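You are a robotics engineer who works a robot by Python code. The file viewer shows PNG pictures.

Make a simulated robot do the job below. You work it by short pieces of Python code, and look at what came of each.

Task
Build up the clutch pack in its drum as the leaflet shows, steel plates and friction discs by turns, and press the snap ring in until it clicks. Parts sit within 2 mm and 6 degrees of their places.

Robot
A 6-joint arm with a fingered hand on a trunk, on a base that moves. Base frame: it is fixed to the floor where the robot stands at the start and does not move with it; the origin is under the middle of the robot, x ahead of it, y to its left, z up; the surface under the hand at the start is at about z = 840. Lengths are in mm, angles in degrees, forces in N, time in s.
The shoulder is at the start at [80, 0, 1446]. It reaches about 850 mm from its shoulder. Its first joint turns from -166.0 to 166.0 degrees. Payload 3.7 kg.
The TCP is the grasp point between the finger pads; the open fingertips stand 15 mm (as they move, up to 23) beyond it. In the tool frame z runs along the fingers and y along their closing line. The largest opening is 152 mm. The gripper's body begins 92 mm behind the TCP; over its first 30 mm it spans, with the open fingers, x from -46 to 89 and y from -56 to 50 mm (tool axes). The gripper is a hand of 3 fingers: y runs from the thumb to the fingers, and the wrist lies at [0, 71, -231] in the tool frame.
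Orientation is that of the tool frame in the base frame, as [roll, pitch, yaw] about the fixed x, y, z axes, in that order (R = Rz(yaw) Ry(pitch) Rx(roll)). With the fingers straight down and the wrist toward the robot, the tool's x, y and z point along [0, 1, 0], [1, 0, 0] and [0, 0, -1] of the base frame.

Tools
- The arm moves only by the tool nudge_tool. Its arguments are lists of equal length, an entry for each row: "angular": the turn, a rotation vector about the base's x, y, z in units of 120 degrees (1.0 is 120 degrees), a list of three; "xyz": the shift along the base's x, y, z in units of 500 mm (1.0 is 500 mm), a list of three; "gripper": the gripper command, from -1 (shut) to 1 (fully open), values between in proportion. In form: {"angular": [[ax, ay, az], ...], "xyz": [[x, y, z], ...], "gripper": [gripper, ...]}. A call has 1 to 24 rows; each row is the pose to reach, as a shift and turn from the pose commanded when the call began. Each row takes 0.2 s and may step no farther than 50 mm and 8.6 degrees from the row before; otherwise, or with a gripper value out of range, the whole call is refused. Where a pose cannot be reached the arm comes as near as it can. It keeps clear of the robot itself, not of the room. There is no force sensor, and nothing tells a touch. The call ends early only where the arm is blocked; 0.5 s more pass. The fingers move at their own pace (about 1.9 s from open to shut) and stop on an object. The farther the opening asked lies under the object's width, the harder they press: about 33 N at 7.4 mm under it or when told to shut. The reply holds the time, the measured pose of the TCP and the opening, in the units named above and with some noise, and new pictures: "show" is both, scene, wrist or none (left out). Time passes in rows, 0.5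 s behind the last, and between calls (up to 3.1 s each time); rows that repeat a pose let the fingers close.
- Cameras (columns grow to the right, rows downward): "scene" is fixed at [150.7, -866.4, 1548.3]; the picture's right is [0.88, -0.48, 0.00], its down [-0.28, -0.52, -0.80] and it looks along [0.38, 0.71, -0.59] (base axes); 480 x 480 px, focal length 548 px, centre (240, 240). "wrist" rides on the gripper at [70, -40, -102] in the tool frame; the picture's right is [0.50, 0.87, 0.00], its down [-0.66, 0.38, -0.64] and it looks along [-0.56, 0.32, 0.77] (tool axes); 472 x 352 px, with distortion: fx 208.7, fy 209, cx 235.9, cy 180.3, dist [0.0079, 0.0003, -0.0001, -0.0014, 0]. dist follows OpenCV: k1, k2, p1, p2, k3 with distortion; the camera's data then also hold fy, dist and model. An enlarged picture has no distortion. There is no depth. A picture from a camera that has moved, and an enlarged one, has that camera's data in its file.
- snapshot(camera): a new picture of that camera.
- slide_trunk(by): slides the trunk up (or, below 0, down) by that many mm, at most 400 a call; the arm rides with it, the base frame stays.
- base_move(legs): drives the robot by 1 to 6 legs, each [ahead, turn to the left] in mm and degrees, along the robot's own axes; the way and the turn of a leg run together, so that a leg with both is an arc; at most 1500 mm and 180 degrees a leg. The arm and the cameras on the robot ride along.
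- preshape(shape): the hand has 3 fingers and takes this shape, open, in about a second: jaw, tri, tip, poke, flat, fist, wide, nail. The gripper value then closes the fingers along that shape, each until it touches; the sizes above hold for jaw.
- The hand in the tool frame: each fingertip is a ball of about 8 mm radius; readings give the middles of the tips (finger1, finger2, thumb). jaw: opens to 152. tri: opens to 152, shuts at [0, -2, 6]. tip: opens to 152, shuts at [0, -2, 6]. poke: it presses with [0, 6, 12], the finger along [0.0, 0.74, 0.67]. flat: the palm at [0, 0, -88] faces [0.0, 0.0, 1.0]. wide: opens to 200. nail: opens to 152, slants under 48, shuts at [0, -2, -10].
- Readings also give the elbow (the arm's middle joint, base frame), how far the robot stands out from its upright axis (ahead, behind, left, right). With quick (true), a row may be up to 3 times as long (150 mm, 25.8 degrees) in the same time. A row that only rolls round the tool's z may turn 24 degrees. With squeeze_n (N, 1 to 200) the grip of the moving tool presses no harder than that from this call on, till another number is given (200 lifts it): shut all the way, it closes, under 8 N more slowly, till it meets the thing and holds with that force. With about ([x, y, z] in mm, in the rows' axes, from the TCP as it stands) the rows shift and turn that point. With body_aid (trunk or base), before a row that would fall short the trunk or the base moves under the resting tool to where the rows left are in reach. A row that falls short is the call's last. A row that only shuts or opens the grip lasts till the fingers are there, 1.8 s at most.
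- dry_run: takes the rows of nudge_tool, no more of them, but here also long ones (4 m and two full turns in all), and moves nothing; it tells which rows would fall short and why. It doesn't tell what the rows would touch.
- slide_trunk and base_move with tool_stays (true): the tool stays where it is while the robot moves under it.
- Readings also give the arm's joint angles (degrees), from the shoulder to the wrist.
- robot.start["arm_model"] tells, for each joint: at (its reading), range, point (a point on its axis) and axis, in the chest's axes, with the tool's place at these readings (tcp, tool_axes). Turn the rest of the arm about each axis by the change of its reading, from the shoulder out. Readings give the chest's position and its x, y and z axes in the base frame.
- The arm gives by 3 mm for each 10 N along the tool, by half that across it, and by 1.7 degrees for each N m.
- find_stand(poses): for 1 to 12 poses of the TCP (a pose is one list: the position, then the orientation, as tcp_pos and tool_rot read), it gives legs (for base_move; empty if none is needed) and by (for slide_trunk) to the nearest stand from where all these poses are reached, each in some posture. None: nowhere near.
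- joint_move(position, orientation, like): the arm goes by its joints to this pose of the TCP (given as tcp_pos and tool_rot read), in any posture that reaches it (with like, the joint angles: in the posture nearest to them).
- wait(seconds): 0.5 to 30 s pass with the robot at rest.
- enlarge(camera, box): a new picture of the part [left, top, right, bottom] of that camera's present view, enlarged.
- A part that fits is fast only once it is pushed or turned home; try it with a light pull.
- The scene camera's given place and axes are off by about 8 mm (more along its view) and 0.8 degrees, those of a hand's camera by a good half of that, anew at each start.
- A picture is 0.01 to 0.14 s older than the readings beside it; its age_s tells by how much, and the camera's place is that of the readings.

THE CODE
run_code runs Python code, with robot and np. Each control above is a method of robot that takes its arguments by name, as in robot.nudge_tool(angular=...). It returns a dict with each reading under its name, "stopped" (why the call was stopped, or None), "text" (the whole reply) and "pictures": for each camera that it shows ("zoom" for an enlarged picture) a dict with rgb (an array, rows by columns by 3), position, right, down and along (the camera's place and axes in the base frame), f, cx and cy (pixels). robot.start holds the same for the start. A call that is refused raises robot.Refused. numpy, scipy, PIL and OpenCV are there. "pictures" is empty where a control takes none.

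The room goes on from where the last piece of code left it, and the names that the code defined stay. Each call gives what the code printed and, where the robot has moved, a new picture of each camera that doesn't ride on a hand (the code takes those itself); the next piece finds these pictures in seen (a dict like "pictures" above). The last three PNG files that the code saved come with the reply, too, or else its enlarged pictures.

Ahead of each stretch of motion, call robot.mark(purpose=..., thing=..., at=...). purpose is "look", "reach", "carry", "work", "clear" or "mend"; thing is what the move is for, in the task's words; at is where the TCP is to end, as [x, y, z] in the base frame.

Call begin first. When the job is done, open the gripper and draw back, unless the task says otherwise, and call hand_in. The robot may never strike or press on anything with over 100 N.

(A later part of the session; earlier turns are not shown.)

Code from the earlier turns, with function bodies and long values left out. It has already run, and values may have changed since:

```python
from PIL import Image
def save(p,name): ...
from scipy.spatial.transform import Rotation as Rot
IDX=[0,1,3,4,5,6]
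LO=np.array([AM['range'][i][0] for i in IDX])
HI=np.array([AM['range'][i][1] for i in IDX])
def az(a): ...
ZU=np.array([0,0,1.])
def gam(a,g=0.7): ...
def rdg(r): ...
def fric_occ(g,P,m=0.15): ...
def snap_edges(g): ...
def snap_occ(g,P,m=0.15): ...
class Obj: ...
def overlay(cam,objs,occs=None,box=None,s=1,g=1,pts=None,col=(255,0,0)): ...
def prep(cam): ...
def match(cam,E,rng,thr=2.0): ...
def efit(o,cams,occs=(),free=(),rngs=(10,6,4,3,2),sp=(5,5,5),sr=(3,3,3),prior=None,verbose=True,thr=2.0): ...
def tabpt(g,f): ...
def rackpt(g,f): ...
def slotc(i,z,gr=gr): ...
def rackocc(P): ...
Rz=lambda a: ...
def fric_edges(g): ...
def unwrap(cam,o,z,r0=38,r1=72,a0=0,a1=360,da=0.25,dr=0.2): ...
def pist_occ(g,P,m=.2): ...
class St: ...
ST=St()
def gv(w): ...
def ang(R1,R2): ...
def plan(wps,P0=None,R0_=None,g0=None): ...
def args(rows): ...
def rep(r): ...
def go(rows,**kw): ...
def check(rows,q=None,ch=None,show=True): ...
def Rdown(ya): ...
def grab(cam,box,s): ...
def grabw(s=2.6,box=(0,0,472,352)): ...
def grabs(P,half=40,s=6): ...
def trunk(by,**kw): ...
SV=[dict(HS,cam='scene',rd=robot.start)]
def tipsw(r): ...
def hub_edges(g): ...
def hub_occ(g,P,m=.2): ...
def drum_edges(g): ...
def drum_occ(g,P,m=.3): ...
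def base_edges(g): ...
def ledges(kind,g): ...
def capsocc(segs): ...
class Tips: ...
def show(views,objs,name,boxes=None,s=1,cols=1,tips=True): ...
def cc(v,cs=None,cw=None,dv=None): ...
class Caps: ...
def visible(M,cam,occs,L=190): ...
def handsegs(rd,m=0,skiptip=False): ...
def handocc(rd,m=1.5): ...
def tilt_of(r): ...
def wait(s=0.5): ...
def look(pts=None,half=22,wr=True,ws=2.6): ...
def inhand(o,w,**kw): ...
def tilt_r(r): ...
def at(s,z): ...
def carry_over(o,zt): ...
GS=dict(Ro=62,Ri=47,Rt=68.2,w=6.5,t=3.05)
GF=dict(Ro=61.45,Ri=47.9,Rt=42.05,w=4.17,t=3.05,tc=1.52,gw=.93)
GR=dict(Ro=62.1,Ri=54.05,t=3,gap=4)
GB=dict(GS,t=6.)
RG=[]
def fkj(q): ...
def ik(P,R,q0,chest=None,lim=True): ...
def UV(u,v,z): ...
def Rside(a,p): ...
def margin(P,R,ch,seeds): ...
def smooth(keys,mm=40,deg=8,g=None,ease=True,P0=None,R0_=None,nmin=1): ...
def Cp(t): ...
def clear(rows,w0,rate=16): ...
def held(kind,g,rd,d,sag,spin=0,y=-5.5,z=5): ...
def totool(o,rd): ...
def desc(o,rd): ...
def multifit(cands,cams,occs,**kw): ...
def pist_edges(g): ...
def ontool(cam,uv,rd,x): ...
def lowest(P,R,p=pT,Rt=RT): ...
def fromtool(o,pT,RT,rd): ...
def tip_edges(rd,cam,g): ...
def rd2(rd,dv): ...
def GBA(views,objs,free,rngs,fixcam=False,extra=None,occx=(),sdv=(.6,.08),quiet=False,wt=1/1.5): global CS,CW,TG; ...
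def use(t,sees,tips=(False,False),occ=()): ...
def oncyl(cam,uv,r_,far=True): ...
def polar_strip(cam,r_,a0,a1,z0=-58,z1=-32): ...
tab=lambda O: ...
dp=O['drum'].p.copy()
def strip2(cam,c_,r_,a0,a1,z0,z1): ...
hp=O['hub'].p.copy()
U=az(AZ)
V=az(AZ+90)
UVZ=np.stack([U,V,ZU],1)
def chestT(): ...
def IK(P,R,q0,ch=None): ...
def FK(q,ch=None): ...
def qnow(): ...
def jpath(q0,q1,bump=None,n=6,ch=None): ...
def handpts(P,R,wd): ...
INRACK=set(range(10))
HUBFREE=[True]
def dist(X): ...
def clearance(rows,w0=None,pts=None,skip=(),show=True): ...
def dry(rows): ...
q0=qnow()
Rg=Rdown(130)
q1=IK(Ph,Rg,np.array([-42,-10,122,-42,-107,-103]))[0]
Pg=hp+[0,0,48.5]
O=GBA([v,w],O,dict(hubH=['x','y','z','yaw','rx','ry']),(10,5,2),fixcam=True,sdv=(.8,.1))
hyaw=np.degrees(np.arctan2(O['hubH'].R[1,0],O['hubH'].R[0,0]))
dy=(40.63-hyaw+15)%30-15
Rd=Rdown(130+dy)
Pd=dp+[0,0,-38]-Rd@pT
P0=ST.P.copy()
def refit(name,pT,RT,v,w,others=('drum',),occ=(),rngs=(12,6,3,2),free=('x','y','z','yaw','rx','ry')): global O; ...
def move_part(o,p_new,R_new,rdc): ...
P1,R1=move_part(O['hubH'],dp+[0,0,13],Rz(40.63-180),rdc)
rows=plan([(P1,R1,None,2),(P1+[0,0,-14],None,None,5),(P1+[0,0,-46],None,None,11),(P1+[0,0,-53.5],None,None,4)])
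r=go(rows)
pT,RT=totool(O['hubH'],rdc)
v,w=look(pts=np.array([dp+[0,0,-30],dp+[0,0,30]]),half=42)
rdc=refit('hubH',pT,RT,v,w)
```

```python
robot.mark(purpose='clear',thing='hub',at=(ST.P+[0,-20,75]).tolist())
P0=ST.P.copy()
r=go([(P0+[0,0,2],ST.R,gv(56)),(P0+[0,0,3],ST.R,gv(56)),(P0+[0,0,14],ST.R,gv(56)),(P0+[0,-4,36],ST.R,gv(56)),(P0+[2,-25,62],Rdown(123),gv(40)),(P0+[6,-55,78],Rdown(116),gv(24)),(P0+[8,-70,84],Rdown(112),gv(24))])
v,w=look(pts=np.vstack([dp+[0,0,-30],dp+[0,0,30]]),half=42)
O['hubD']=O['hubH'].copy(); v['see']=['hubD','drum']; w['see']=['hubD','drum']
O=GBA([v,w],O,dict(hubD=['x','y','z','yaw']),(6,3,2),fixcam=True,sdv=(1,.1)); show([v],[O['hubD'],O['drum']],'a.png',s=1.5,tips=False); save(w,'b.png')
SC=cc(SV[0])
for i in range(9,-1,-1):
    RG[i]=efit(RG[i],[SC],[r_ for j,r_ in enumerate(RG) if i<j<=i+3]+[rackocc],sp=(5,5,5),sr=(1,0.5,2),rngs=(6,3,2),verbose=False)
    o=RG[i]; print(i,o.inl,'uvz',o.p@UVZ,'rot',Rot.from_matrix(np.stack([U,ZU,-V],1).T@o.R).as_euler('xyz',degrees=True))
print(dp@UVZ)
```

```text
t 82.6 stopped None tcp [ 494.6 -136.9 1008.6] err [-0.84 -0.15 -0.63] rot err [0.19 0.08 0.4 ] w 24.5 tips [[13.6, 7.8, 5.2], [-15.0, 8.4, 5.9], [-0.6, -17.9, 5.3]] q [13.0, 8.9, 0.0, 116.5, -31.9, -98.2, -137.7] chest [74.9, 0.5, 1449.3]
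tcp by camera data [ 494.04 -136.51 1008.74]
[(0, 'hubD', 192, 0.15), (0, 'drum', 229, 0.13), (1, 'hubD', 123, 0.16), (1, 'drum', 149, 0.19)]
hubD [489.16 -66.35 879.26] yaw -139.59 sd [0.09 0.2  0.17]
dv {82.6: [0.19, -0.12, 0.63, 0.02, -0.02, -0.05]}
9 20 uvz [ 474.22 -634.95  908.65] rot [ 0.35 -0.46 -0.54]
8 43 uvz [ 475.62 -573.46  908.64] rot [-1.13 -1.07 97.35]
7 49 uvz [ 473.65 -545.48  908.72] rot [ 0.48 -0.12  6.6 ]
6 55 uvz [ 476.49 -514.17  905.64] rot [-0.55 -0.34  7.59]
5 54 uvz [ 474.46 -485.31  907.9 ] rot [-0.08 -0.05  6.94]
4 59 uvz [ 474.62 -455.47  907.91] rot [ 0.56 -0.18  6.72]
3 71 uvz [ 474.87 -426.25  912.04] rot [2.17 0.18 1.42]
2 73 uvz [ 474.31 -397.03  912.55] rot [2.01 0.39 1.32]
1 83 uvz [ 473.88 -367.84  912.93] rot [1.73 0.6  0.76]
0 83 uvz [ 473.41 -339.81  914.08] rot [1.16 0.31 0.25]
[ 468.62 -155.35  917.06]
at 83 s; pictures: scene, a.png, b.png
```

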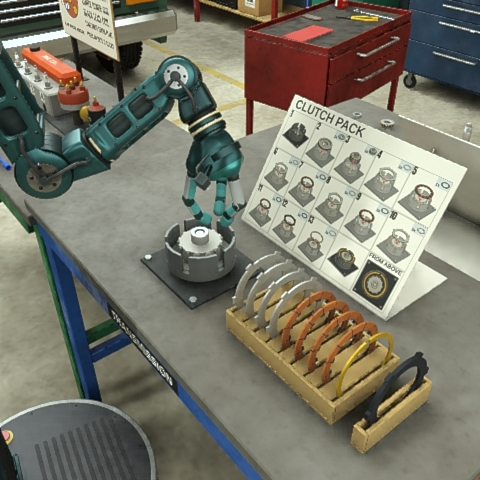

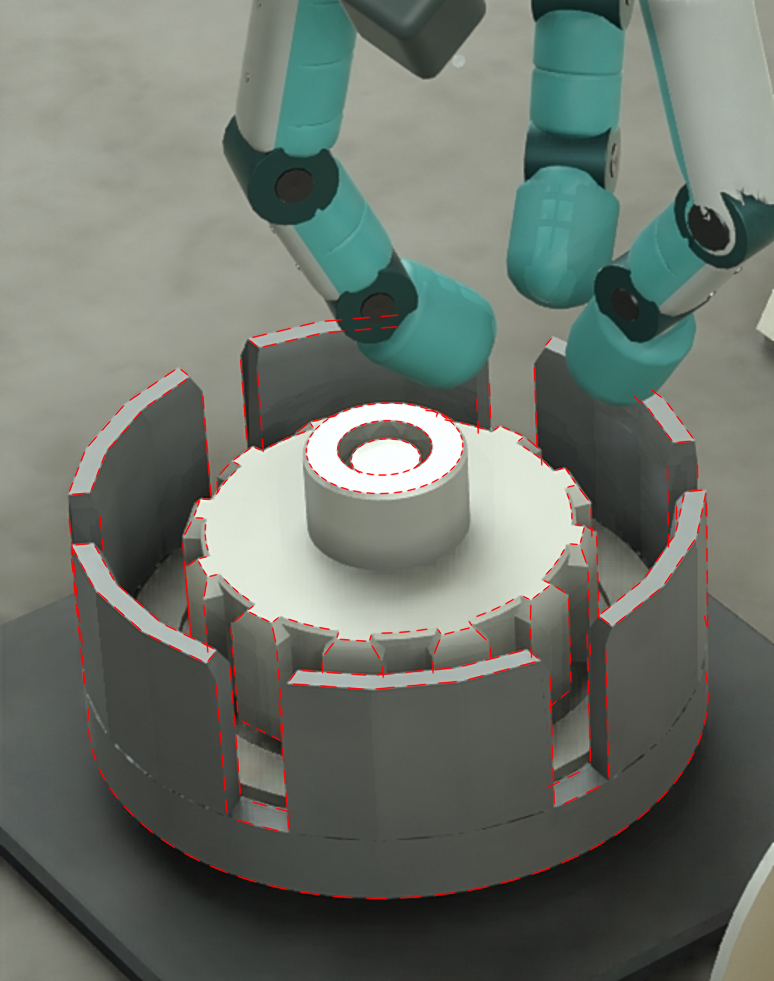

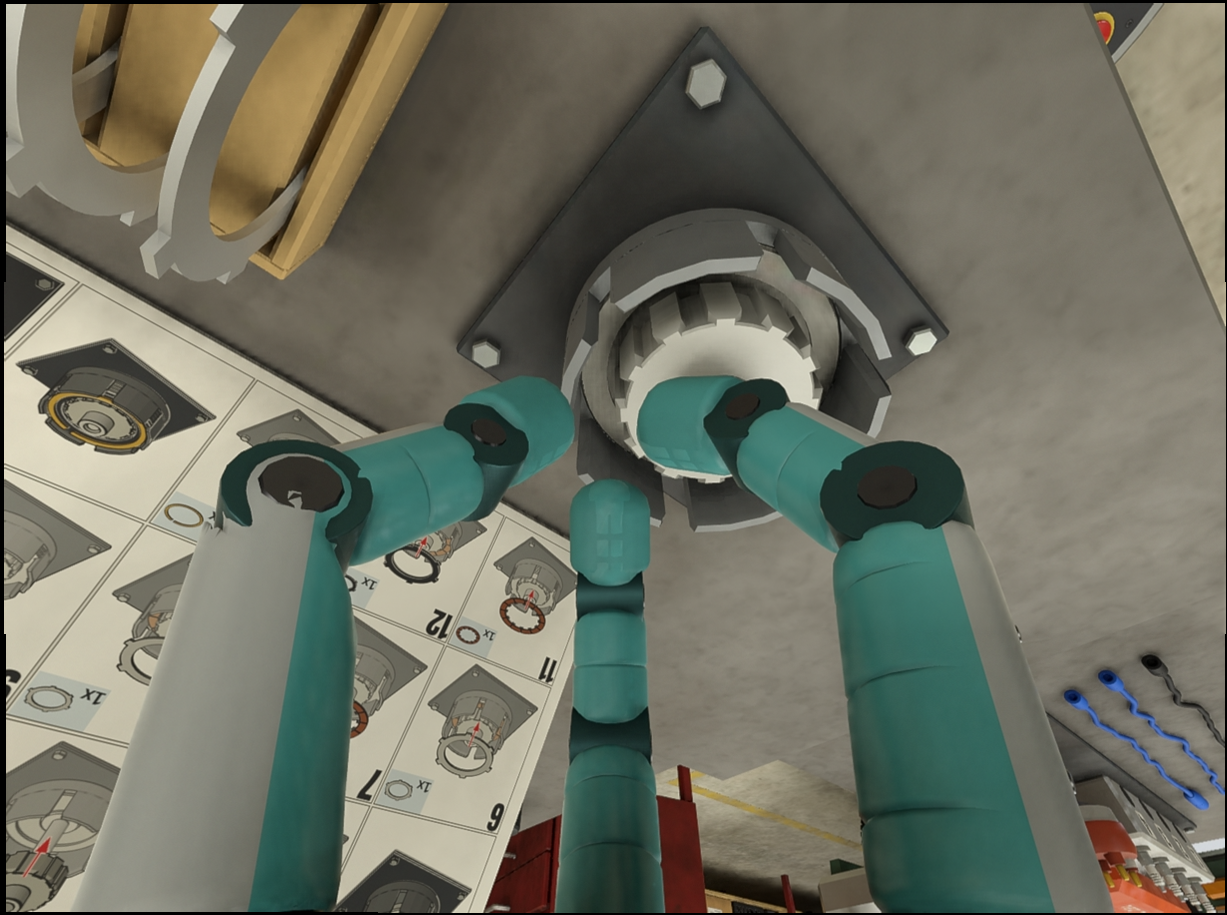

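```python
import inspect
pts=np.array([UV(u,v,z) for u in (400,560) for v in (-320,-645) for z in (840,980)])
RV=grabs(pts,half=6,s=5); print(RV['rgb'].shape)
Image.fromarray(gam(RV['rgb'],0.8)).save('rv.png')
sc=robot.snapshot(camera='scene')['pictures']['scene']; Image.fromarray(sc['rgb']).resize((960,960),Image.BICUBIC).save('sc.png')
w0=grabw(2.6); save(w0,'w0.png')
```

```text
(1180, 1195, 3)
at 83 s; pictures: rv.png, sc.png, w0.png
```

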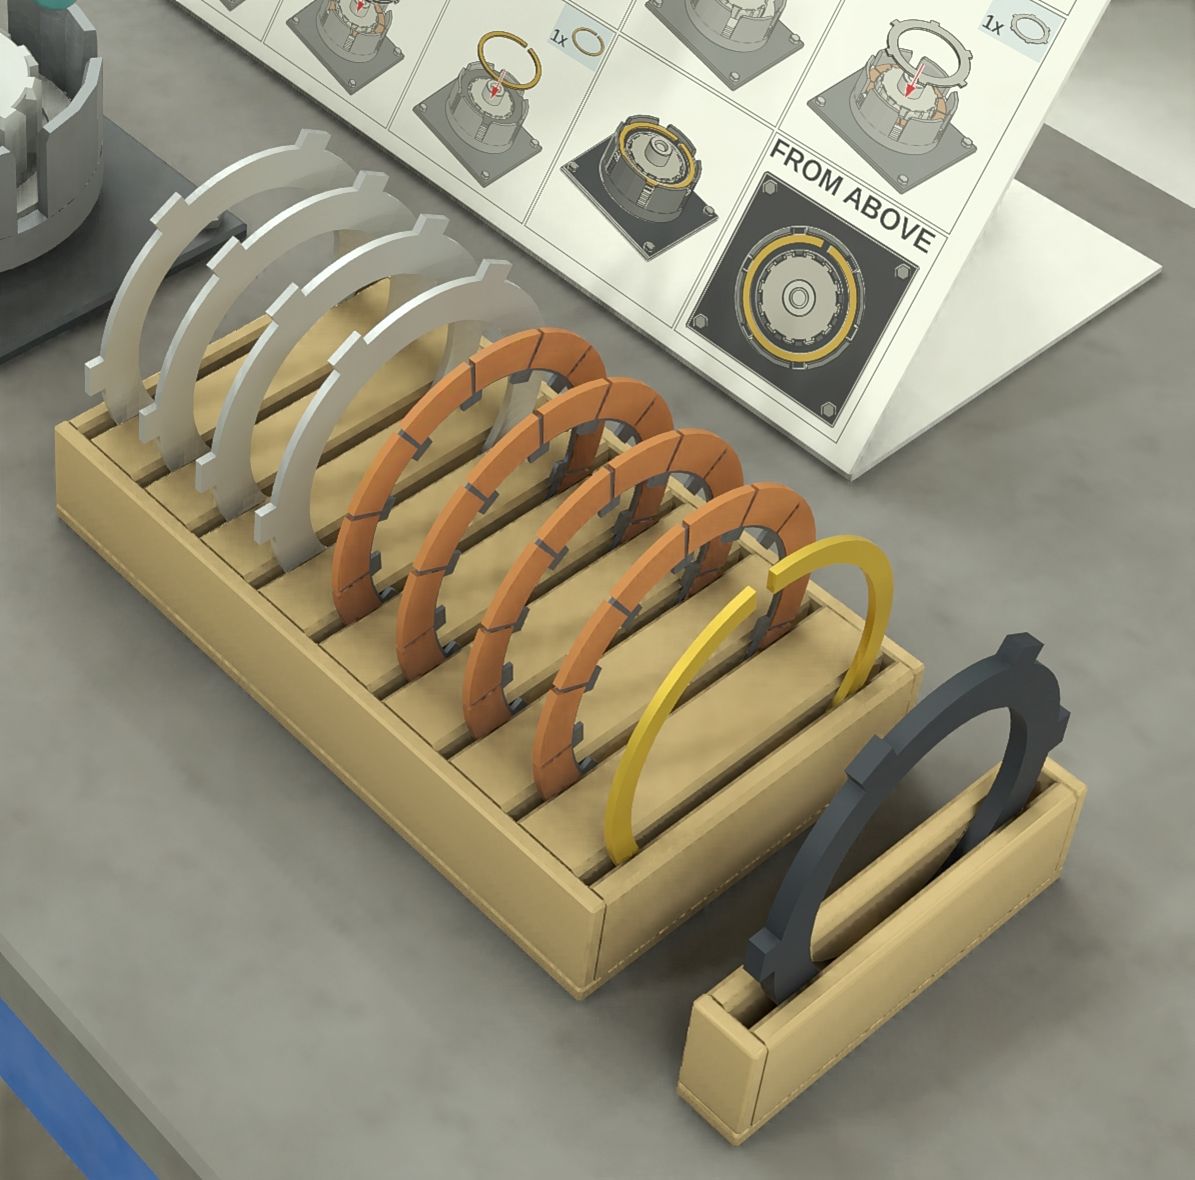

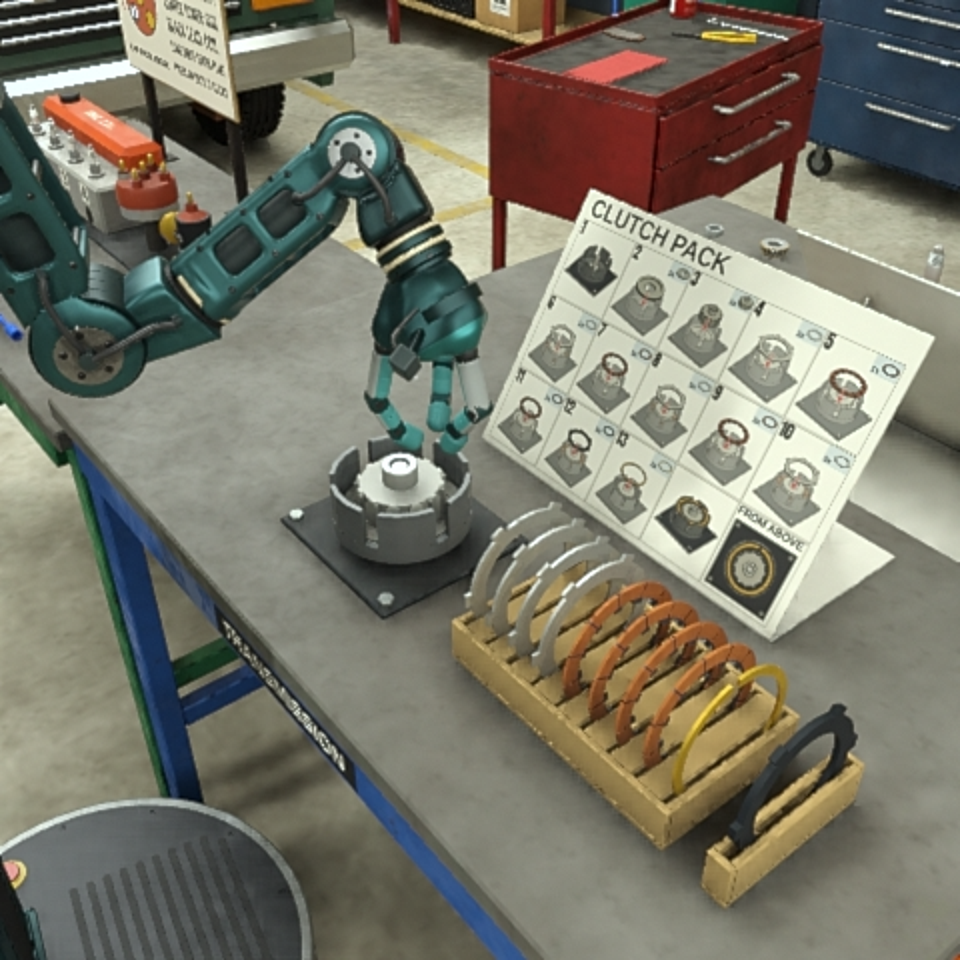

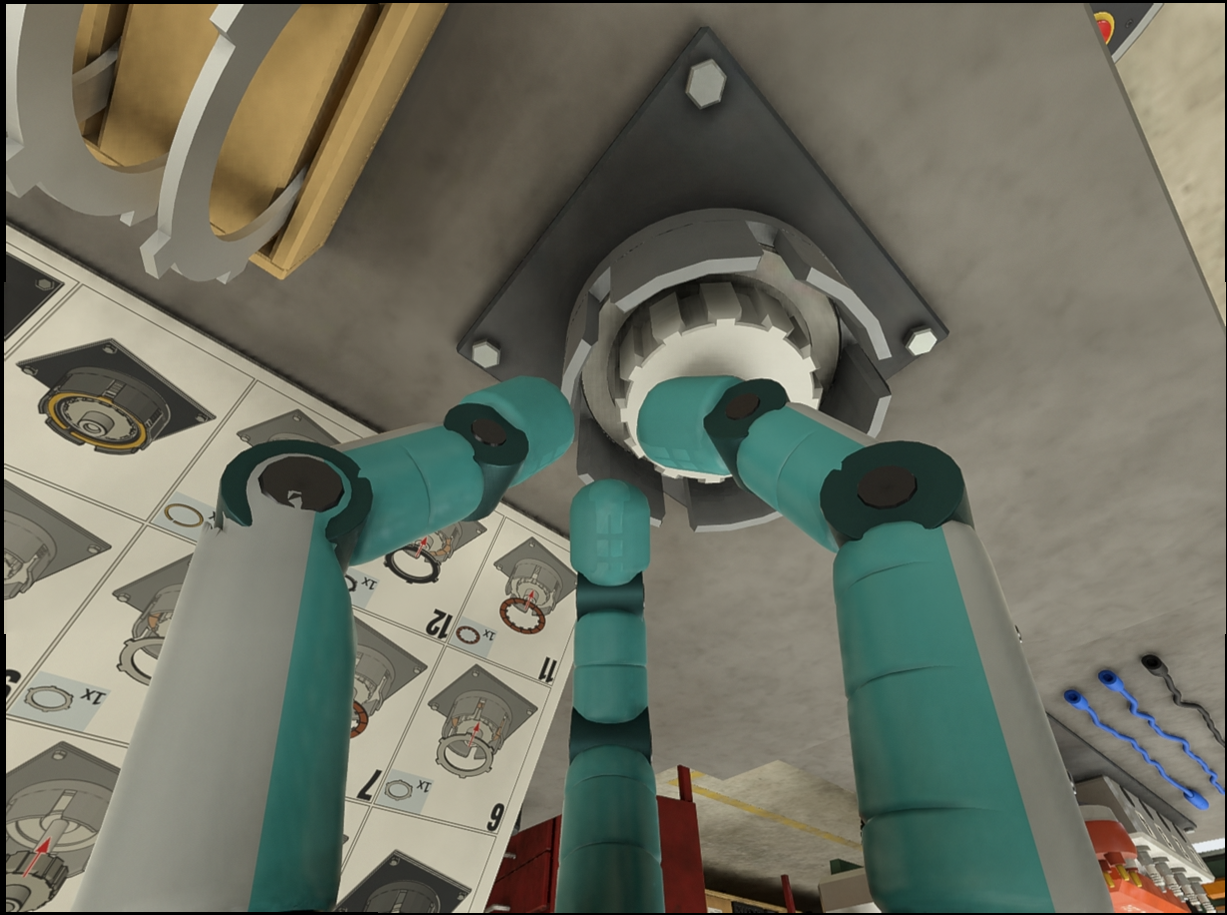

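```python
RUP=np.stack([U,ZU,-V],1)
Uo,Vo=az(10.35),az(100.35)
kinds=[('steel',GS,0)]*4+[('fric',GF,7.45)]*4+[('snap',GR,97.4),('steel',GB,0)]
zs=[907.2]*4+[905.9]*4+[906.7,906.7]
vs=[-331.5-30*i for i in range(9)]+[-631.2]
RG0=[Obj(k,dict(g),478.3*Uo+vs[i]*Vo+ZU*(zs[i]+.9),RUP@Rz(r)) for i,(k,g,r) in enumerate(kinds)]
for o in RG0: print(o.p@UVZ)
cR=cc(RV)
im=overlay(cR,RG0,RG0+[rackocc]); Image.fromarray(im).save('a.png')
```

```text
[ 476.67 -333.83  908.1 ]
[ 476.53 -363.83  908.1 ]
[ 476.38 -393.83  908.1 ]
[ 476.23 -423.83  908.1 ]
[ 476.09 -453.83  906.8 ]
[ 475.94 -483.83  906.8 ]
[ 475.79 -513.83  906.8 ]
[ 475.65 -543.83  906.8 ]
[ 475.5  -573.83  907.6 ]
[ 475.21 -633.53  907.6 ]
at 83 s; pictures: a.png
```

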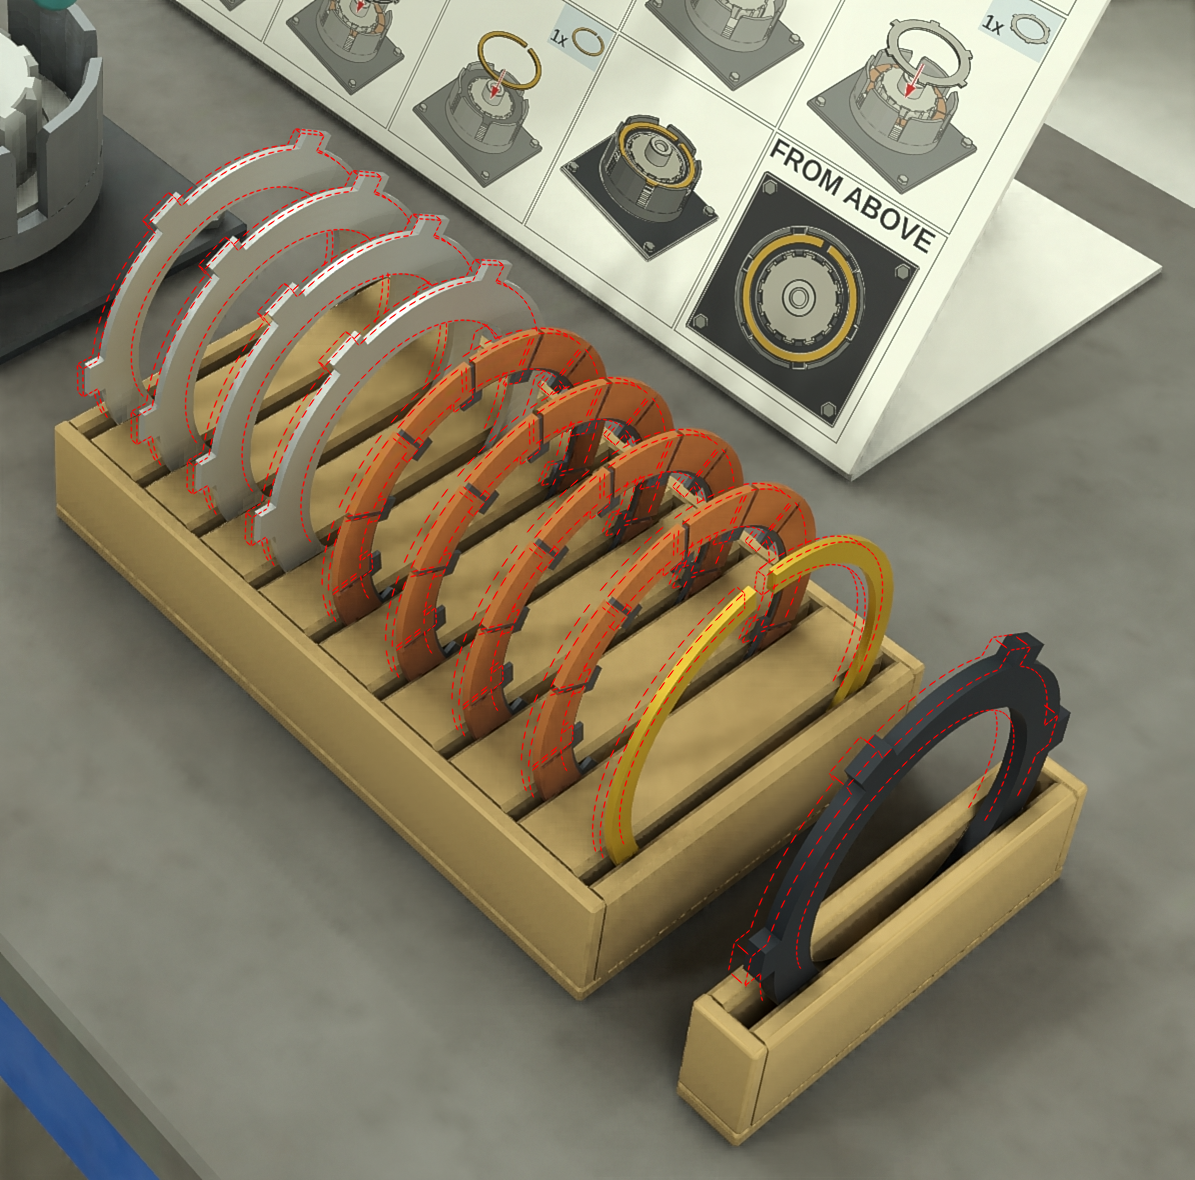

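```python
cW0=cc(w0)
RGn=[]
for i,o in enumerate(RG0):
    c=o.copy(); c.p=c.p+UV(2.2+.15*i,-1.2-.1*i,0); RGn.append(c)
for i,o in enumerate(RGn):
    oth=[x for j,x in enumerate(RGn) if j!=i and abs(j-i)<=4]
    RGn[i]=efit(o,[cR],oth+[rackocc],rngs=(7,4,3,2),sp=(4,.4,4),sr=(.5,.5,3),verbose=False)
    q=RGn[i]; D=RUP.T@q.R
    print(i,q.kind,q.inl,(q.p@UVZ).round(2),'rot',Rot.from_matrix(D).as_euler('zxy',degrees=True).round(2))
im=overlay(cR,RGn,RGn+[rackocc]); Image.fromarray(im).save('a.png')
im=overlay(cW0,RGn[:2]+[O['drum']],RGn[:3]+[rackocc,O['drum'],handocc(w0['rd'])]); Image.fromarray(im).save('b.png')
```

```text
0 steel 154 [ 478.75 -335.33  908.22] rot [ 0.05  0.04 -0.06]
1 steel 160 [ 478.72 -365.36  908.23] rot [ 0.03  0.03 -0.04]
2 steel 173 [ 478.7  -395.35  908.19] rot [ 0.02  0.06 -0.02]
3 steel 175 [ 478.71 -425.39  908.17] rot [ 0.01  0.03 -0.03]
4 fric 214 [ 478.65 -455.41  906.85] rot [7.52 0.05 0.  ]
5 fric 215 [ 478.65 -485.42  906.83] rot [ 7.51  0.05 -0.01]
6 fric 201 [ 478.64 -515.44  906.82] rot [7.49 0.05 0.01]
7 fric 218 [ 478.59 -545.48  906.82] rot [7.48 0.04 0.02]
8 snap 175 [ 478.91 -575.33  907.14] rot [97.42 -0.02  0.01]
9 steel 194 [ 478.96 -635.36  907.68] rot [ 0.01  0.05 -0.02]
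at 83 s; pictures: a.png, b.png
```

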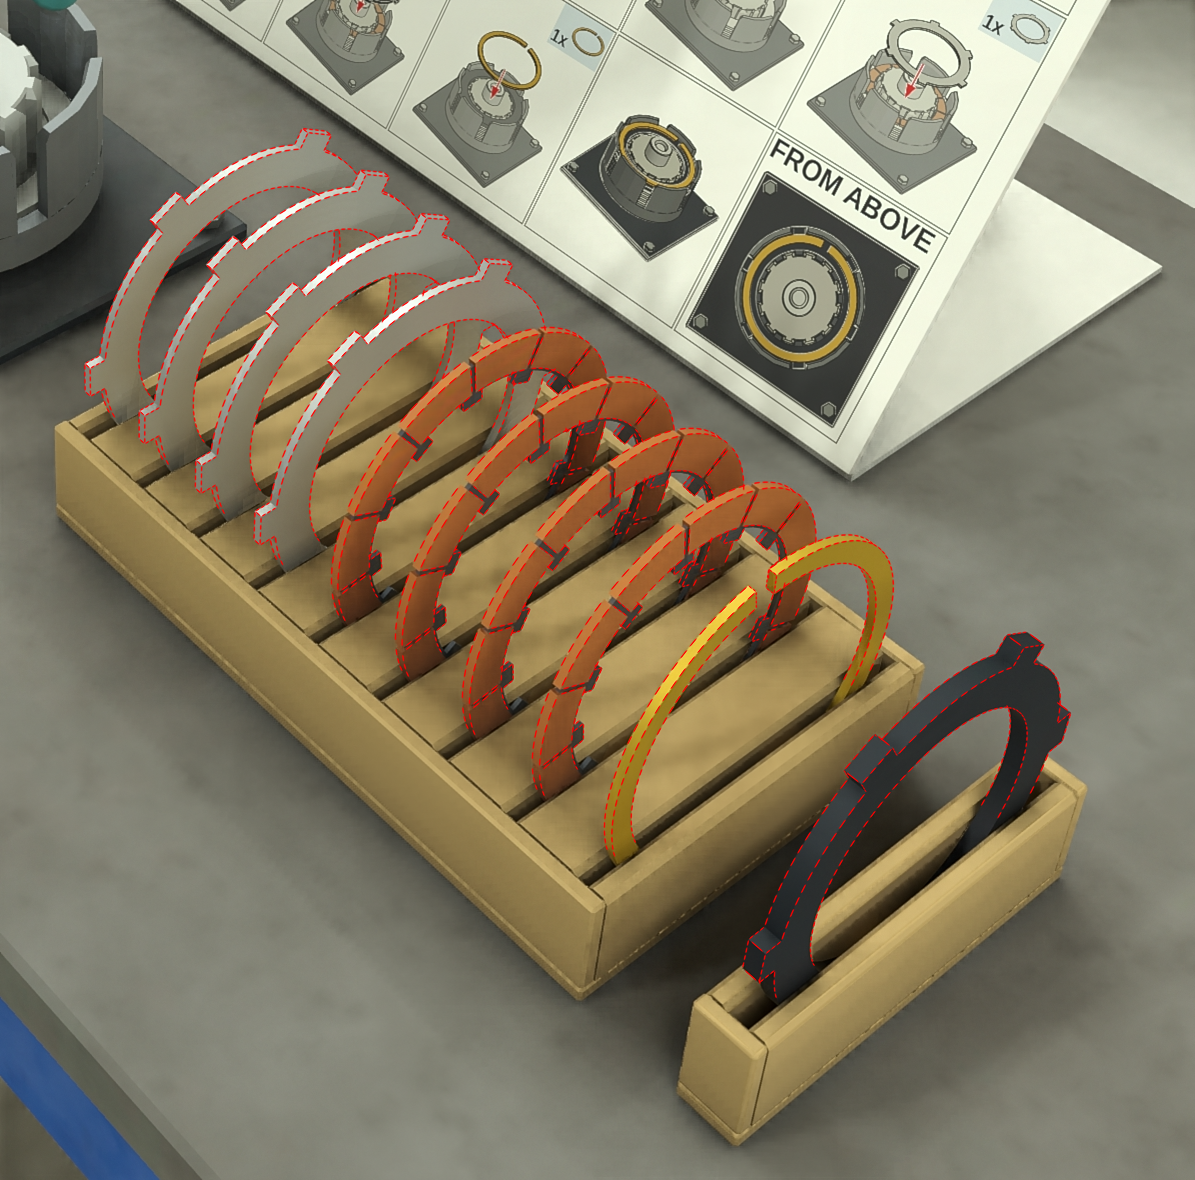

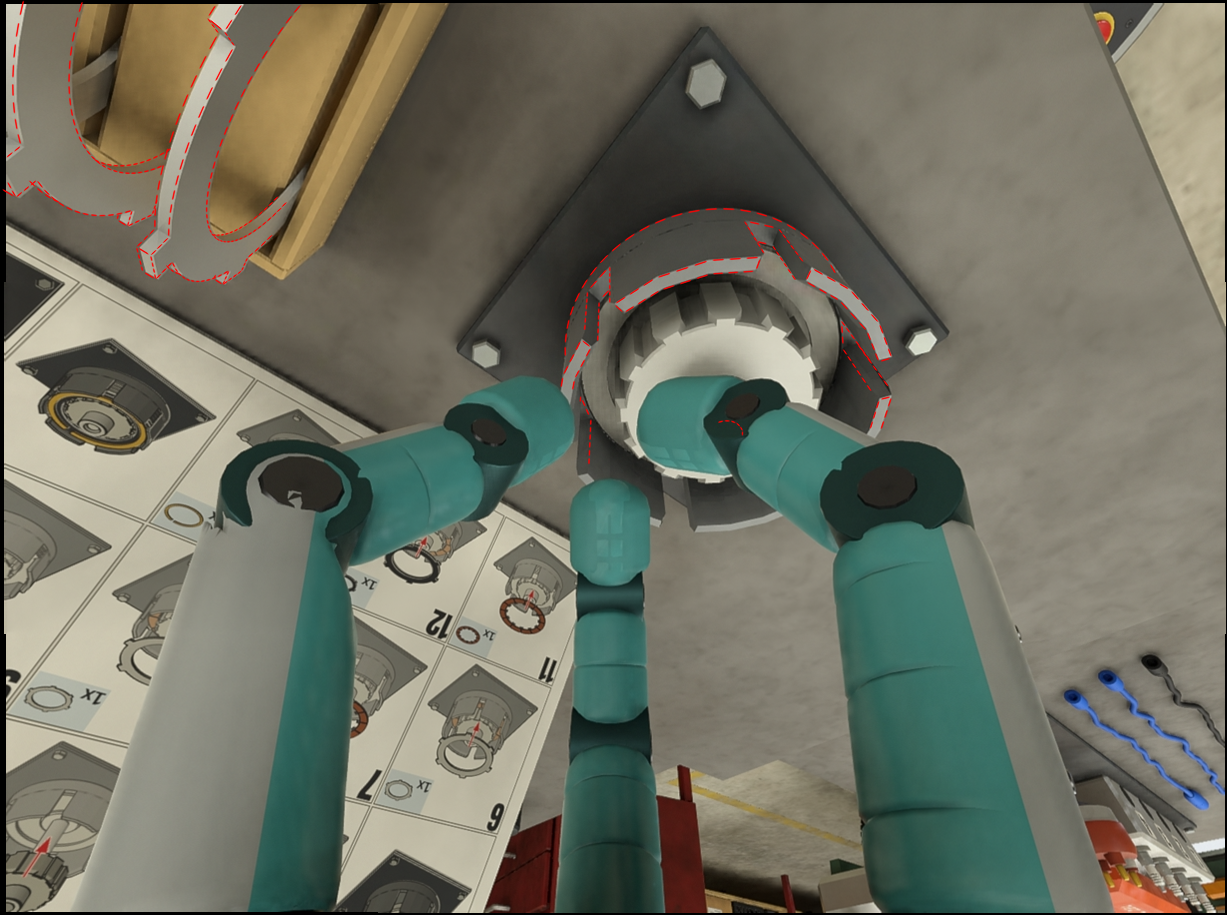

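```python
RG=RGn
print(LO,HI,IDX,INRACK,HUBFREE); print(chestT()); print({k:v for k,v in ST.last.items() if k not in('pictures','text')})
print(robot.start['arm_model'])
print(O['drum'].g,O['hubD'].g,O['hubD'].p-dp,O['pistD'].g)
```

```text
[-164.  -66.    2. -164. -115. -172.] [164. 124. 147. 164.  55. 172.] [0, 1, 3, 4, 5, 6] {0, 1, 2, 3, 4, 5, 6, 7, 8, 9} [False]
(array([  74.9,    0.5, 1449.3]), array([[ 1., -0., -0.],
       [ 0.,  1.,  0.],
       [ 0., -0.,  1.]]))
{'stopped': None, 'clock': 82.6, 'tcp_pos': [494.6, -136.9, 1008.6], 'tool_rot': [179.8, 0.0, -157.6], 'gripper_width': 24.5, 'shape': 'jaw', 'fingertips': [[13.6, 7.8, 5.2], [-15.0, 8.4, 5.9], [-0.6, -17.9, 5.3]], 'joint angles': [13.0, 8.9, 0.0, 116.5, -31.9, -98.2, -137.7], 'elbow': [241.2, -19.0, 1118.5], "joints allow a turn about the tool's z of": [30.0, -30.0], 'trunk travel left (down, up)': [-810.0, 30.0], 'robot x, y, heading': [77.3, -2.6, -0.1], 'stands out': [472.0, 268.0, 304.0, 304.0], 'chest position': [74.9, 0.5, 1449.3], 'chest axes': [[1.0, 0.0001, 0.0001], [-0.0001, 1.0, -0.0002], [-0.0001, 0.0002, 1.0]]}
{'at': [-9.15, 49.68, 0.0, 25.98, 6.48, -115.17, 9.8], 'range': [[-164.0, 164.0], [-66.0, 124.0], [0.0, 0.0], [2.0, 147.0], [-164.0, 164.0], [-115.0, 55.0], [-172.0, 172.0]], 'point': [[79.9, 0.0, 98.3], [79.9, 0.0, 0.1], [157.0, 12.4, -66.2], [359.3, 44.9, -194.0], [430.8, 56.5, -248.7], [601.0, 83.9, -292.8], [556.0, 83.9, -346.4]], 'axis': [[0.0, 0.0, -1.0], [0.159, -0.9873, 0.0], [0.0, 0.0, 0.0], [0.159, -0.9873, 0.0], [0.9566, 0.154, -0.2475], [0.1304, -0.9854, -0.1094], [-0.6428, 0.0001, -0.7661]], 'slides': [False, False, False, False, False, False, False], 'tcp': [530.3, 83.9, -523.3], 'tool_axes': [[0.0, 1.0, 0.0], [1.0, 0.0, 0.0], [0.0, 0.0, -1.0]]}
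{'Ro': np.float64(70.05244519419563), 'Ri': np.float64(63.37170429119339), 'Rit': np.float64(65.25811776171108), 'a': np.float64(6.003808387534406), 'ai': np.float64(6.761849765636913), 'at': np.float64(7.740103993078017), 'ati': np.float64(8.235567887274627), 'D': np.float64(41.00015840617467), 'c': np.float64(3.8404574053330407), 'Db': np.float64(57.07710663693517), 'rs': np.float64(7.616032032899936), 'zs': np.float64(9.085421837052136)} {'Rt': np.float64(45.23042399257061), 'w': np.float64(6.5812252155292255), 'hc': np.float64(26.12397891186498), 'Rtt': np.float64(43.111178619744706), 'wt': np.float64(3.55390651698718), 'h': np.float64(29.954698137777598), 'Rr': np.float64(40.97987043424853), 'hb': np.float64(49.94158944765898), 'Rh': np.float64(10.303244095339593), 'Rb': np.float64(17.89483019031309)} [ -0.07  -0.11 -37.79] {'Ro': np.float64(61.52962183440283), 'Rr': np.float64(48.93052909563052), 'Rh': np.float64(23.91899460220306), 'd': np.float64(2.9764877844533077), 'h': np.float64(8.721833710710577)}
at 83 s; pictures: none, as the robot has not moved
```

```python
AU=10.63
def stand(u,v,z,h=-40):
    s=UV(u,v,z); A=Rz(h); return (s-A@[79.9,0,0],A)
def grasp_pose(i,sgn=1,off=0,r=54.5):
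    R=Rdown(AU+90*sgn); R=Rot.from_rotvec(-V*np.radians(off)).as_matrix()@R
    G=RG[i].p-R[:,2]*r
    return G-R@[0,-4,5.5],R
def place_pose(th,h=21,d=2,r=54.5):
    R=Rside(AU,th); G=dp+U*(d-r*np.cos(np.radians(th)))+ZU*(h+1.5)
    return G-R@[0,-5,5],R
def carry_keys(i,sgn=1,hi=True):
    P,R=grasp_pose(i,sgn); Pp,Rp=place_pose(20); K=[(P,R),(P+ZU*50,R)]
    top=P+ZU*(130 if hi else 75)
    K.append((top,Rside(AU+90*sgn,82)))
    pre=Pp+ZU*70
    for s in (.25,.5,.75):
        K.append((top+(pre-top)*s,Rside(AU+90*sgn*(1-s),82+(15-82)*s)))
    K+=[(pre,Rside(AU,15)),(Pp,Rp),(Pp-ZU*10,Rside(AU,45)),(Pp-U*30+ZU*10,Rside(AU,45))]
    return K
def evalstand(ch,sgn,rings=(0,4,7,9),qs=None):
    out=[]
    for i in rings:
        K=carry_keys(i,sgn,hi=i in(4,5,6))[::-1]; q=np.array([-40.,0,110,0,-40,0]); Q=[]; em=0
        for P,R in K:
            q,e=IK(P,R,q,ch); Q.append(q); em=max(em,e)
        Q=np.array(Q); out.append((em,Q))
    return out
for sgn in(1,-1):
  for (u,v,z) in[(60,-215,1449),(20,-215,1449),(60,-280,1449),(20,-280,1420)]:
    print(sgn,u,v,z)
    for (em,Q),i in zip(evalstand(stand(u,v,z),sgn),(0,4,7,9)): print('   ',i,'err %.1f'%em,'min',Q.min(0).round(),'max',Q.max(0).round(),'len',np.abs(np.diff(Q,axis=0)).sum(0).round())
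```

```text
1 60 -215 1449
    0 err 63.4 min [ -72.  -23.   87.  -42. -115. -118.] max [-33.  28. 128.  10. -64.  22.] len [ 59.  75.  67.  89. 108. 161.]
    4 err 89.5 min [ -72.  -23.   78.  -37. -115. -131.] max [-24.  38. 129.  12. -64.  22.] len [ 63.  90.  77.  87. 120. 179.]
    7 err 42.8 min [ -72.  -23.   63.  -34. -115. -130.] max [-16.  41. 125.  14. -64.  22.] len [ 69.  90.  89.  86. 131. 173.]
    9 err 29.7 min [ -72.  -23.   33.  -35. -115. -130.] max [ -9.  55. 125.  15. -61.  22.] len [ 76. 106. 129.  89. 148. 175.]
1 20 -215 1449
    0 err 45.0 min [ -68.  -16.   75.  -41. -115. -114.] max [-35.  34. 121.  10. -65.  18.] len [ 49.  74.  69.  82. 110. 150.]
    4 err 66.6 min [ -68.  -16.   65.  -37. -115. -126.] max [-27.  43. 122.  12. -65.  18.] len [ 52.  87.  81.  81. 122. 167.]
    7 err 23.5 min [ -68.  -16.   47.  -36. -115. -125.] max [-18.  49. 121.  13. -65.  18.] len [ 59.  89. 101.  81. 134. 161.]
    9 err 22.4 min [ -68.  -16.   20.  -36. -115. -124.] max [-11.  65. 121.  14. -57.  18.] len [ 66. 108. 125.  84. 150. 159.]
1 60 -280 1449
    0 err 86.2 min [ -90.  -17.   87.  -44. -115. -112.] max [-44.  27. 128.   6. -70.  40.] len [ 70.  65.  71. 100.  91. 179.]
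    4 err 102.3 min [ -90.  -17.   84.  -40. -115. -128.] max [-33.  34. 131.   8. -70.  40.] len [ 77.  78.  79.  98. 102. 200.]
    7 err 56.6 min [ -90.  -17.   75.  -36. -115. -127.] max [-23.  35. 128.   9. -70.  40.] len [ 86.  75.  84.  97. 112. 194.]
    9 err 48.2 min [ -90.  -17.   58.  -34. -115. -131.] max [-14.  44. 127.  11. -70.  40.] len [ 95.  84. 104.  98. 123. 197.]
1 20 -280 1420
    0 err 90.9 min [ -84.  -10.   80.  -44. -115. -112.] max [-45.  35. 126.   6. -75.  32.] len [ 58.  67.  72.  94.  87. 165.]
    4 err 120.9 min [ -84.  -10.   76.  -40. -115. -126.] max [-34.  42. 128.   8. -75.  32.] len [ 65.  80.  80.  92.  97. 184.]
    7 err 73.2 min [ -84.  -10.   67.  -37. -115. -125.] max [-25.  43. 126.   9. -75.  32.] len [ 74.  77.  87.  90. 107. 177.]
    9 err 62.0 min [ -84.  -10.   47.  -35. -115. -127.] max [-16.  53. 125.  11. -74.  32.] len [ 82.  86. 112.  91. 120. 180.]
-1 60 -215 1449
    0 err 108.3 min [ -72.  -23.   74.  -13. -115.   13.] max [-25.  32. 127.  45. -64.  91.] len [56. 76. 76. 73. 93. 91.]
    4 err 171.8 min [ -72.  -23.   47.  -13. -115.   13.] max [-14.  45. 130.  39. -64.  80.] len [ 68.  89. 110.  68.  95.  88.]
    7 err 105.3 min [ -72.  -23.    5.  -13. -115.   13.] max [ -7.  69. 128.  28. -64.  57.] len [ 75. 115. 149.  53. 111.  60.]
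    9 err 81.7 min [ -72.  -23.    2.  -13. -115.   13.] max [ -1.  74. 129.  23. -64.  40.] len [ 81. 122. 152.  48. 118.  38.]
-1 20 -215 1449
    0 err 77.8 min [ -68.  -16.   60.  -12. -115.   12.] max [-28.  38. 121.  42. -65.  88.] len [47. 74. 82. 67. 96. 90.]
    4 err 128.2 min [ -68.  -16.   17.  -10. -115.   12.] max [-16.  58. 123.  35. -65.  77.] len [ 58.  94. 131.  58. 108.  90.]
    7 err 68.3 min [ -68.  -16.   15.  -10. -115.   12.] max [ -9.  67. 122.  29. -65.  52.] len [ 65. 112. 135.  50. 115.  46.]
    9 err 80.6 min [ -68.  -16.   29.  -10. -115.   12.] max [ -4.  62. 122.  26. -65.  48.] len [ 71. 104. 116.  47. 105.  42.]
-1 60 -280 1449
    0 err 92.5 min [ -90.  -17.   82.  -22. -115.   27.] max [-33.  29. 122.  46. -70. 100.] len [72. 65. 63. 91. 84. 90.]
    4 err 167.6 min [ -90.  -17.   65.  -22. -115.   27.] max [-20.  40. 127.  43. -70.  92.] len [86. 79. 90. 90. 83. 90.]
    7 err 114.4 min [ -90.  -17.   36.  -22. -115.   27.] max [-11.  49. 126.  36. -70.  69.] len [ 94.  83. 116.  81.  87.  61.]
    9 err 105.3 min [ -90.  -17.   29.  -22. -115.   27.] max [ -5.  61. 127.  28. -70.  51.] len [101. 101. 126.  71.  94.  45.]
-1 20 -280 1420
    0 err 96.8 min [ -84.  -10.   74.  -18. -115.   23.] max [-35.  37. 122.  46. -75. 100.] len [61. 67. 70. 84. 80. 93.]
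    4 err 162.5 min [ -84.  -10.   55.  -18. -115.   23.] max [-22.  48. 124.  42. -75.  91.] len [74. 80. 92. 80. 79. 92.]
    7 err 113.3 min [ -84.  -10.   17.  -18. -115.   23.] max [-14.  61. 124.  35. -75.  69.] len [ 81.  88. 130.  73.  91.  67.]
    9 err 100.8 min [ -84.  -10.    5.  -18. -115.   23.] max [ -8.  75. 125.  27. -75.  50.] len [ 88. 109. 144.  63. 100.  38.]
at 83 s; pictures: none, as the robot has not moved
```

```python
np.set_printoptions(linewidth=200)
def keyq(ch,verbose=True):
    out={}
    Pp,Rp=place_pose(20); q=np.array([-40.,0,110,0,-40,0])
    for n,(P,R) in dict(place=(Pp,Rp),pre=(Pp+ZU*70,Rside(AU,15)),rel=(Pp-ZU*10-U*25,Rside(AU,45)),press=(dp+ZU*0-U*58,Rside(AU,70))).items():
        q1,e=IK(P,R,q,ch); out[n]=(q1,e)
    for i,off in((0,0),(4,7.5),(7,7.5),(8,25),(9,0)):
        P,R=grasp_pose(i,1,off); q=np.array([-30.,20,90,-30,-90,-110])
        for l in(0,55,130) if i==4 else (0,55):
            q,e=IK(P+ZU*l,R,q,ch); out['g%d+%d'%(i,l)]=(q,e)
    if verbose:
        for n,(q,e) in out.items(): print('   %-8s'%n,q.round(),'%.1f'%e)
    return out
print(grasp_pose(4,1,7.5)[0]@UVZ)
for (u,v,z) in[(60,-215,1478),(20,-215,1478),(60,-160,1478),(20,-160,1449),(20,-120,1449)]:
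    print(u,v,z); keyq(stand(u,v,z))
```

```text
[ 470.82 -451.41  966.33]
60 -215 1478
   place    [-71. -20. 106. -12. -58.  24.] 0.0
   pre      [-72. -23. 119. -14. -64.  24.] 0.0
   rel      [-66. -12. 112.  -1. -95.  15.] 0.0
   press    [ -61.    8.   93.    4. -115.   11.] 29.8
   g0+0     [ -44.   22.   81.  -40.  -96. -103.] 0.0
   g0+55    [ -44.   23.   91.  -41. -104. -110.] 0.0
   g4+0     [ -27.   20.   82.  -34.  -80. -112.] 0.0
   g4+55    [ -27.   22.   92.  -33.  -89. -118.] 0.0
   g4+130   [ -27.   27.  101.  -34. -101. -126.] 0.0
   g7+0     [ -17.   29.   69.  -31.  -70. -118.] 0.0
   g7+55    [ -17.   30.   79.  -29.  -80. -123.] 0.0
   g8+0     [  -7.   20.   79.  -17.  -55. -120.] 0.0
   g8+55    [  -7.   21.   89.  -15.  -66. -124.] 0.0
   g9+0     [ -11.   57.   14.  -40.  -50. -109.] 8.7
   g9+55    [ -11.  124.    2.  -38.  -60. -106.] 708.5
20 -215 1478
   place    [-67. -14. 101.  -9. -59.  19.] 0.0
   pre      [-68. -16. 115. -11. -65.  19.] 0.0
   rel      [-64.  -6. 106.  -1. -96.  13.] 0.0
   press    [ -60.   14.   84.    3. -115.   10.] 15.3
   g0+0     [-45.  29.  69. -40. -93. -99.] 0.0
   g0+55    [ -45.   30.   79.  -41. -101. -107.] 0.0
   g4+0     [ -29.   27.   71.  -35.  -78. -108.] 0.0
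   g4+55    [ -29.   29.   81.  -34.  -87. -114.] 0.0
   g4+130   [ -29.   33.   91.  -35.  -98. -122.] 0.0
   g7+0     [ -19.   36.   55.  -33.  -66. -112.] 0.0
   g7+55    [ -19.   36.   67.  -31.  -77. -119.] 0.0
   g8+0     [ -10.   25.   69.  -21.  -53. -115.] 0.0
   g8+55    [ -10.   26.   80.  -18.  -64. -119.] 0.0
   g9+0     [ -14.   59.   10.  -40.  -48. -106.] 32.3
   g9+55    [ -14.   66.    6.  -39.  -52. -108.] 13.3
60 -160 1478
   place    [-52. -22. 107.  -1. -55.   2.] 0.0
   pre      [-52. -25. 120.  -1. -61.   2.] 0.0
   rel      [-52. -13. 113.  -0. -95.   1.] 0.0
   press    [ -51.    7.   94.    0. -115.    1.] 33.4
   g0+0     [ -37.   23.   79.  -39.  -91. -108.] 0.0
   g0+55    [ -37.   25.   88.  -39.  -99. -115.] 0.0
   g4+0     [ -21.   25.   75.  -32.  -74. -116.] 0.0
   g4+55    [ -21.   26.   85.  -31.  -84. -122.] 0.0
   g4+130   [ -21.   31.   94.  -31.  -96. -129.] 0.0
   g7+0     [ -11.   36.   56.  -29.  -63. -120.] 0.0
   g7+55    [ -11.   36.   68.  -27.  -73. -126.] 0.0
   g8+0     [  -2.   27.   66.  -14.  -49. -125.] 0.0
   g8+55    [  -2.   28.   77.  -12.  -60. -128.] 0.0
   g9+0     [  -7.   59.   10.  -38.  -44. -113.] 36.2
   g9+55    [  -7.   68.    2.  -38.  -46. -114.] 16.6
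20 -160 1449
   place    [-52. -16. 109.  -1. -63.   1.] 0.0
   pre      [-52. -18. 122.  -1. -69.   1.] 0.0
   rel      [ -52.   -6.  113.   -0. -102.    1.] 0.0
   press    [ -51.   14.   92.    0. -115.    1.] 56.6
   g0+0     [ -38.   31.   72.  -39.  -92. -108.] 0.0
   g0+55    [ -38.   33.   80.  -40. -100. -114.] 0.0
   g4+0     [ -23.   32.   69.  -33.  -76. -114.] 0.0
   g4+55    [ -23.   34.   78.  -32.  -86. -120.] 0.0
   g4+130   [ -23.   39.   86.  -32.  -97. -127.] 0.0
   g7+0     [ -14.   44.   47.  -31.  -63. -116.] 0.0
   g7+55    [ -14.   43.   60.  -28.  -74. -123.] 0.0
   g8+0     [  -5.   33.   62.  -16.  -52. -121.] 0.0
   g8+55    [  -5.   34.   73.  -14.  -63. -125.] 0.0
   g9+0     [  -9.   63.   10.  -37.  -46. -113.] 46.6
   g9+55    [  -9.   67.   10.  -35.  -52. -117.] 31.8
20 -120 1449
   place    [-41. -15. 109.   5. -64. -11.] 0.0
   pre      [-40. -17. 122.   6. -70. -11.] 0.0
   rel      [ -43.   -6.  113.    1. -102.   -8.] 0.0
   press    [ -45.   14.   91.   -2. -115.   -6.] 55.1
   g0+0     [ -34.   33.   68.  -38.  -88. -110.] 0.0
   g0+55    [ -34.   35.   77.  -38.  -96. -117.] 0.0
   g4+0     [ -19.   36.   61.  -31.  -71. -116.] 0.0
   g4+55    [ -19.   38.   71.  -30.  -81. -122.] 0.0
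   g4+130   [ -19.   42.   80.  -30.  -92. -128.] 0.0
   g7+0     [ -11.   54.   26.  -33.  -52. -113.] 0.0
   g7+55    [ -11.   50.   46.  -28.  -66. -123.] 0.0
   g8+0     [  -2.   40.   49.  -15.  -45. -123.] 0.0
   g8+55    [  -2.   40.   62.  -13.  -57. -127.] 0.0
   g9+0     [  -7.   63.   10.  -36.  -43. -115.] 65.3
   g9+55    [  -7.   68.   10.  -34.  -48. -119.] 50.5
at 83 s; pictures: none, as the robot has not moved
```

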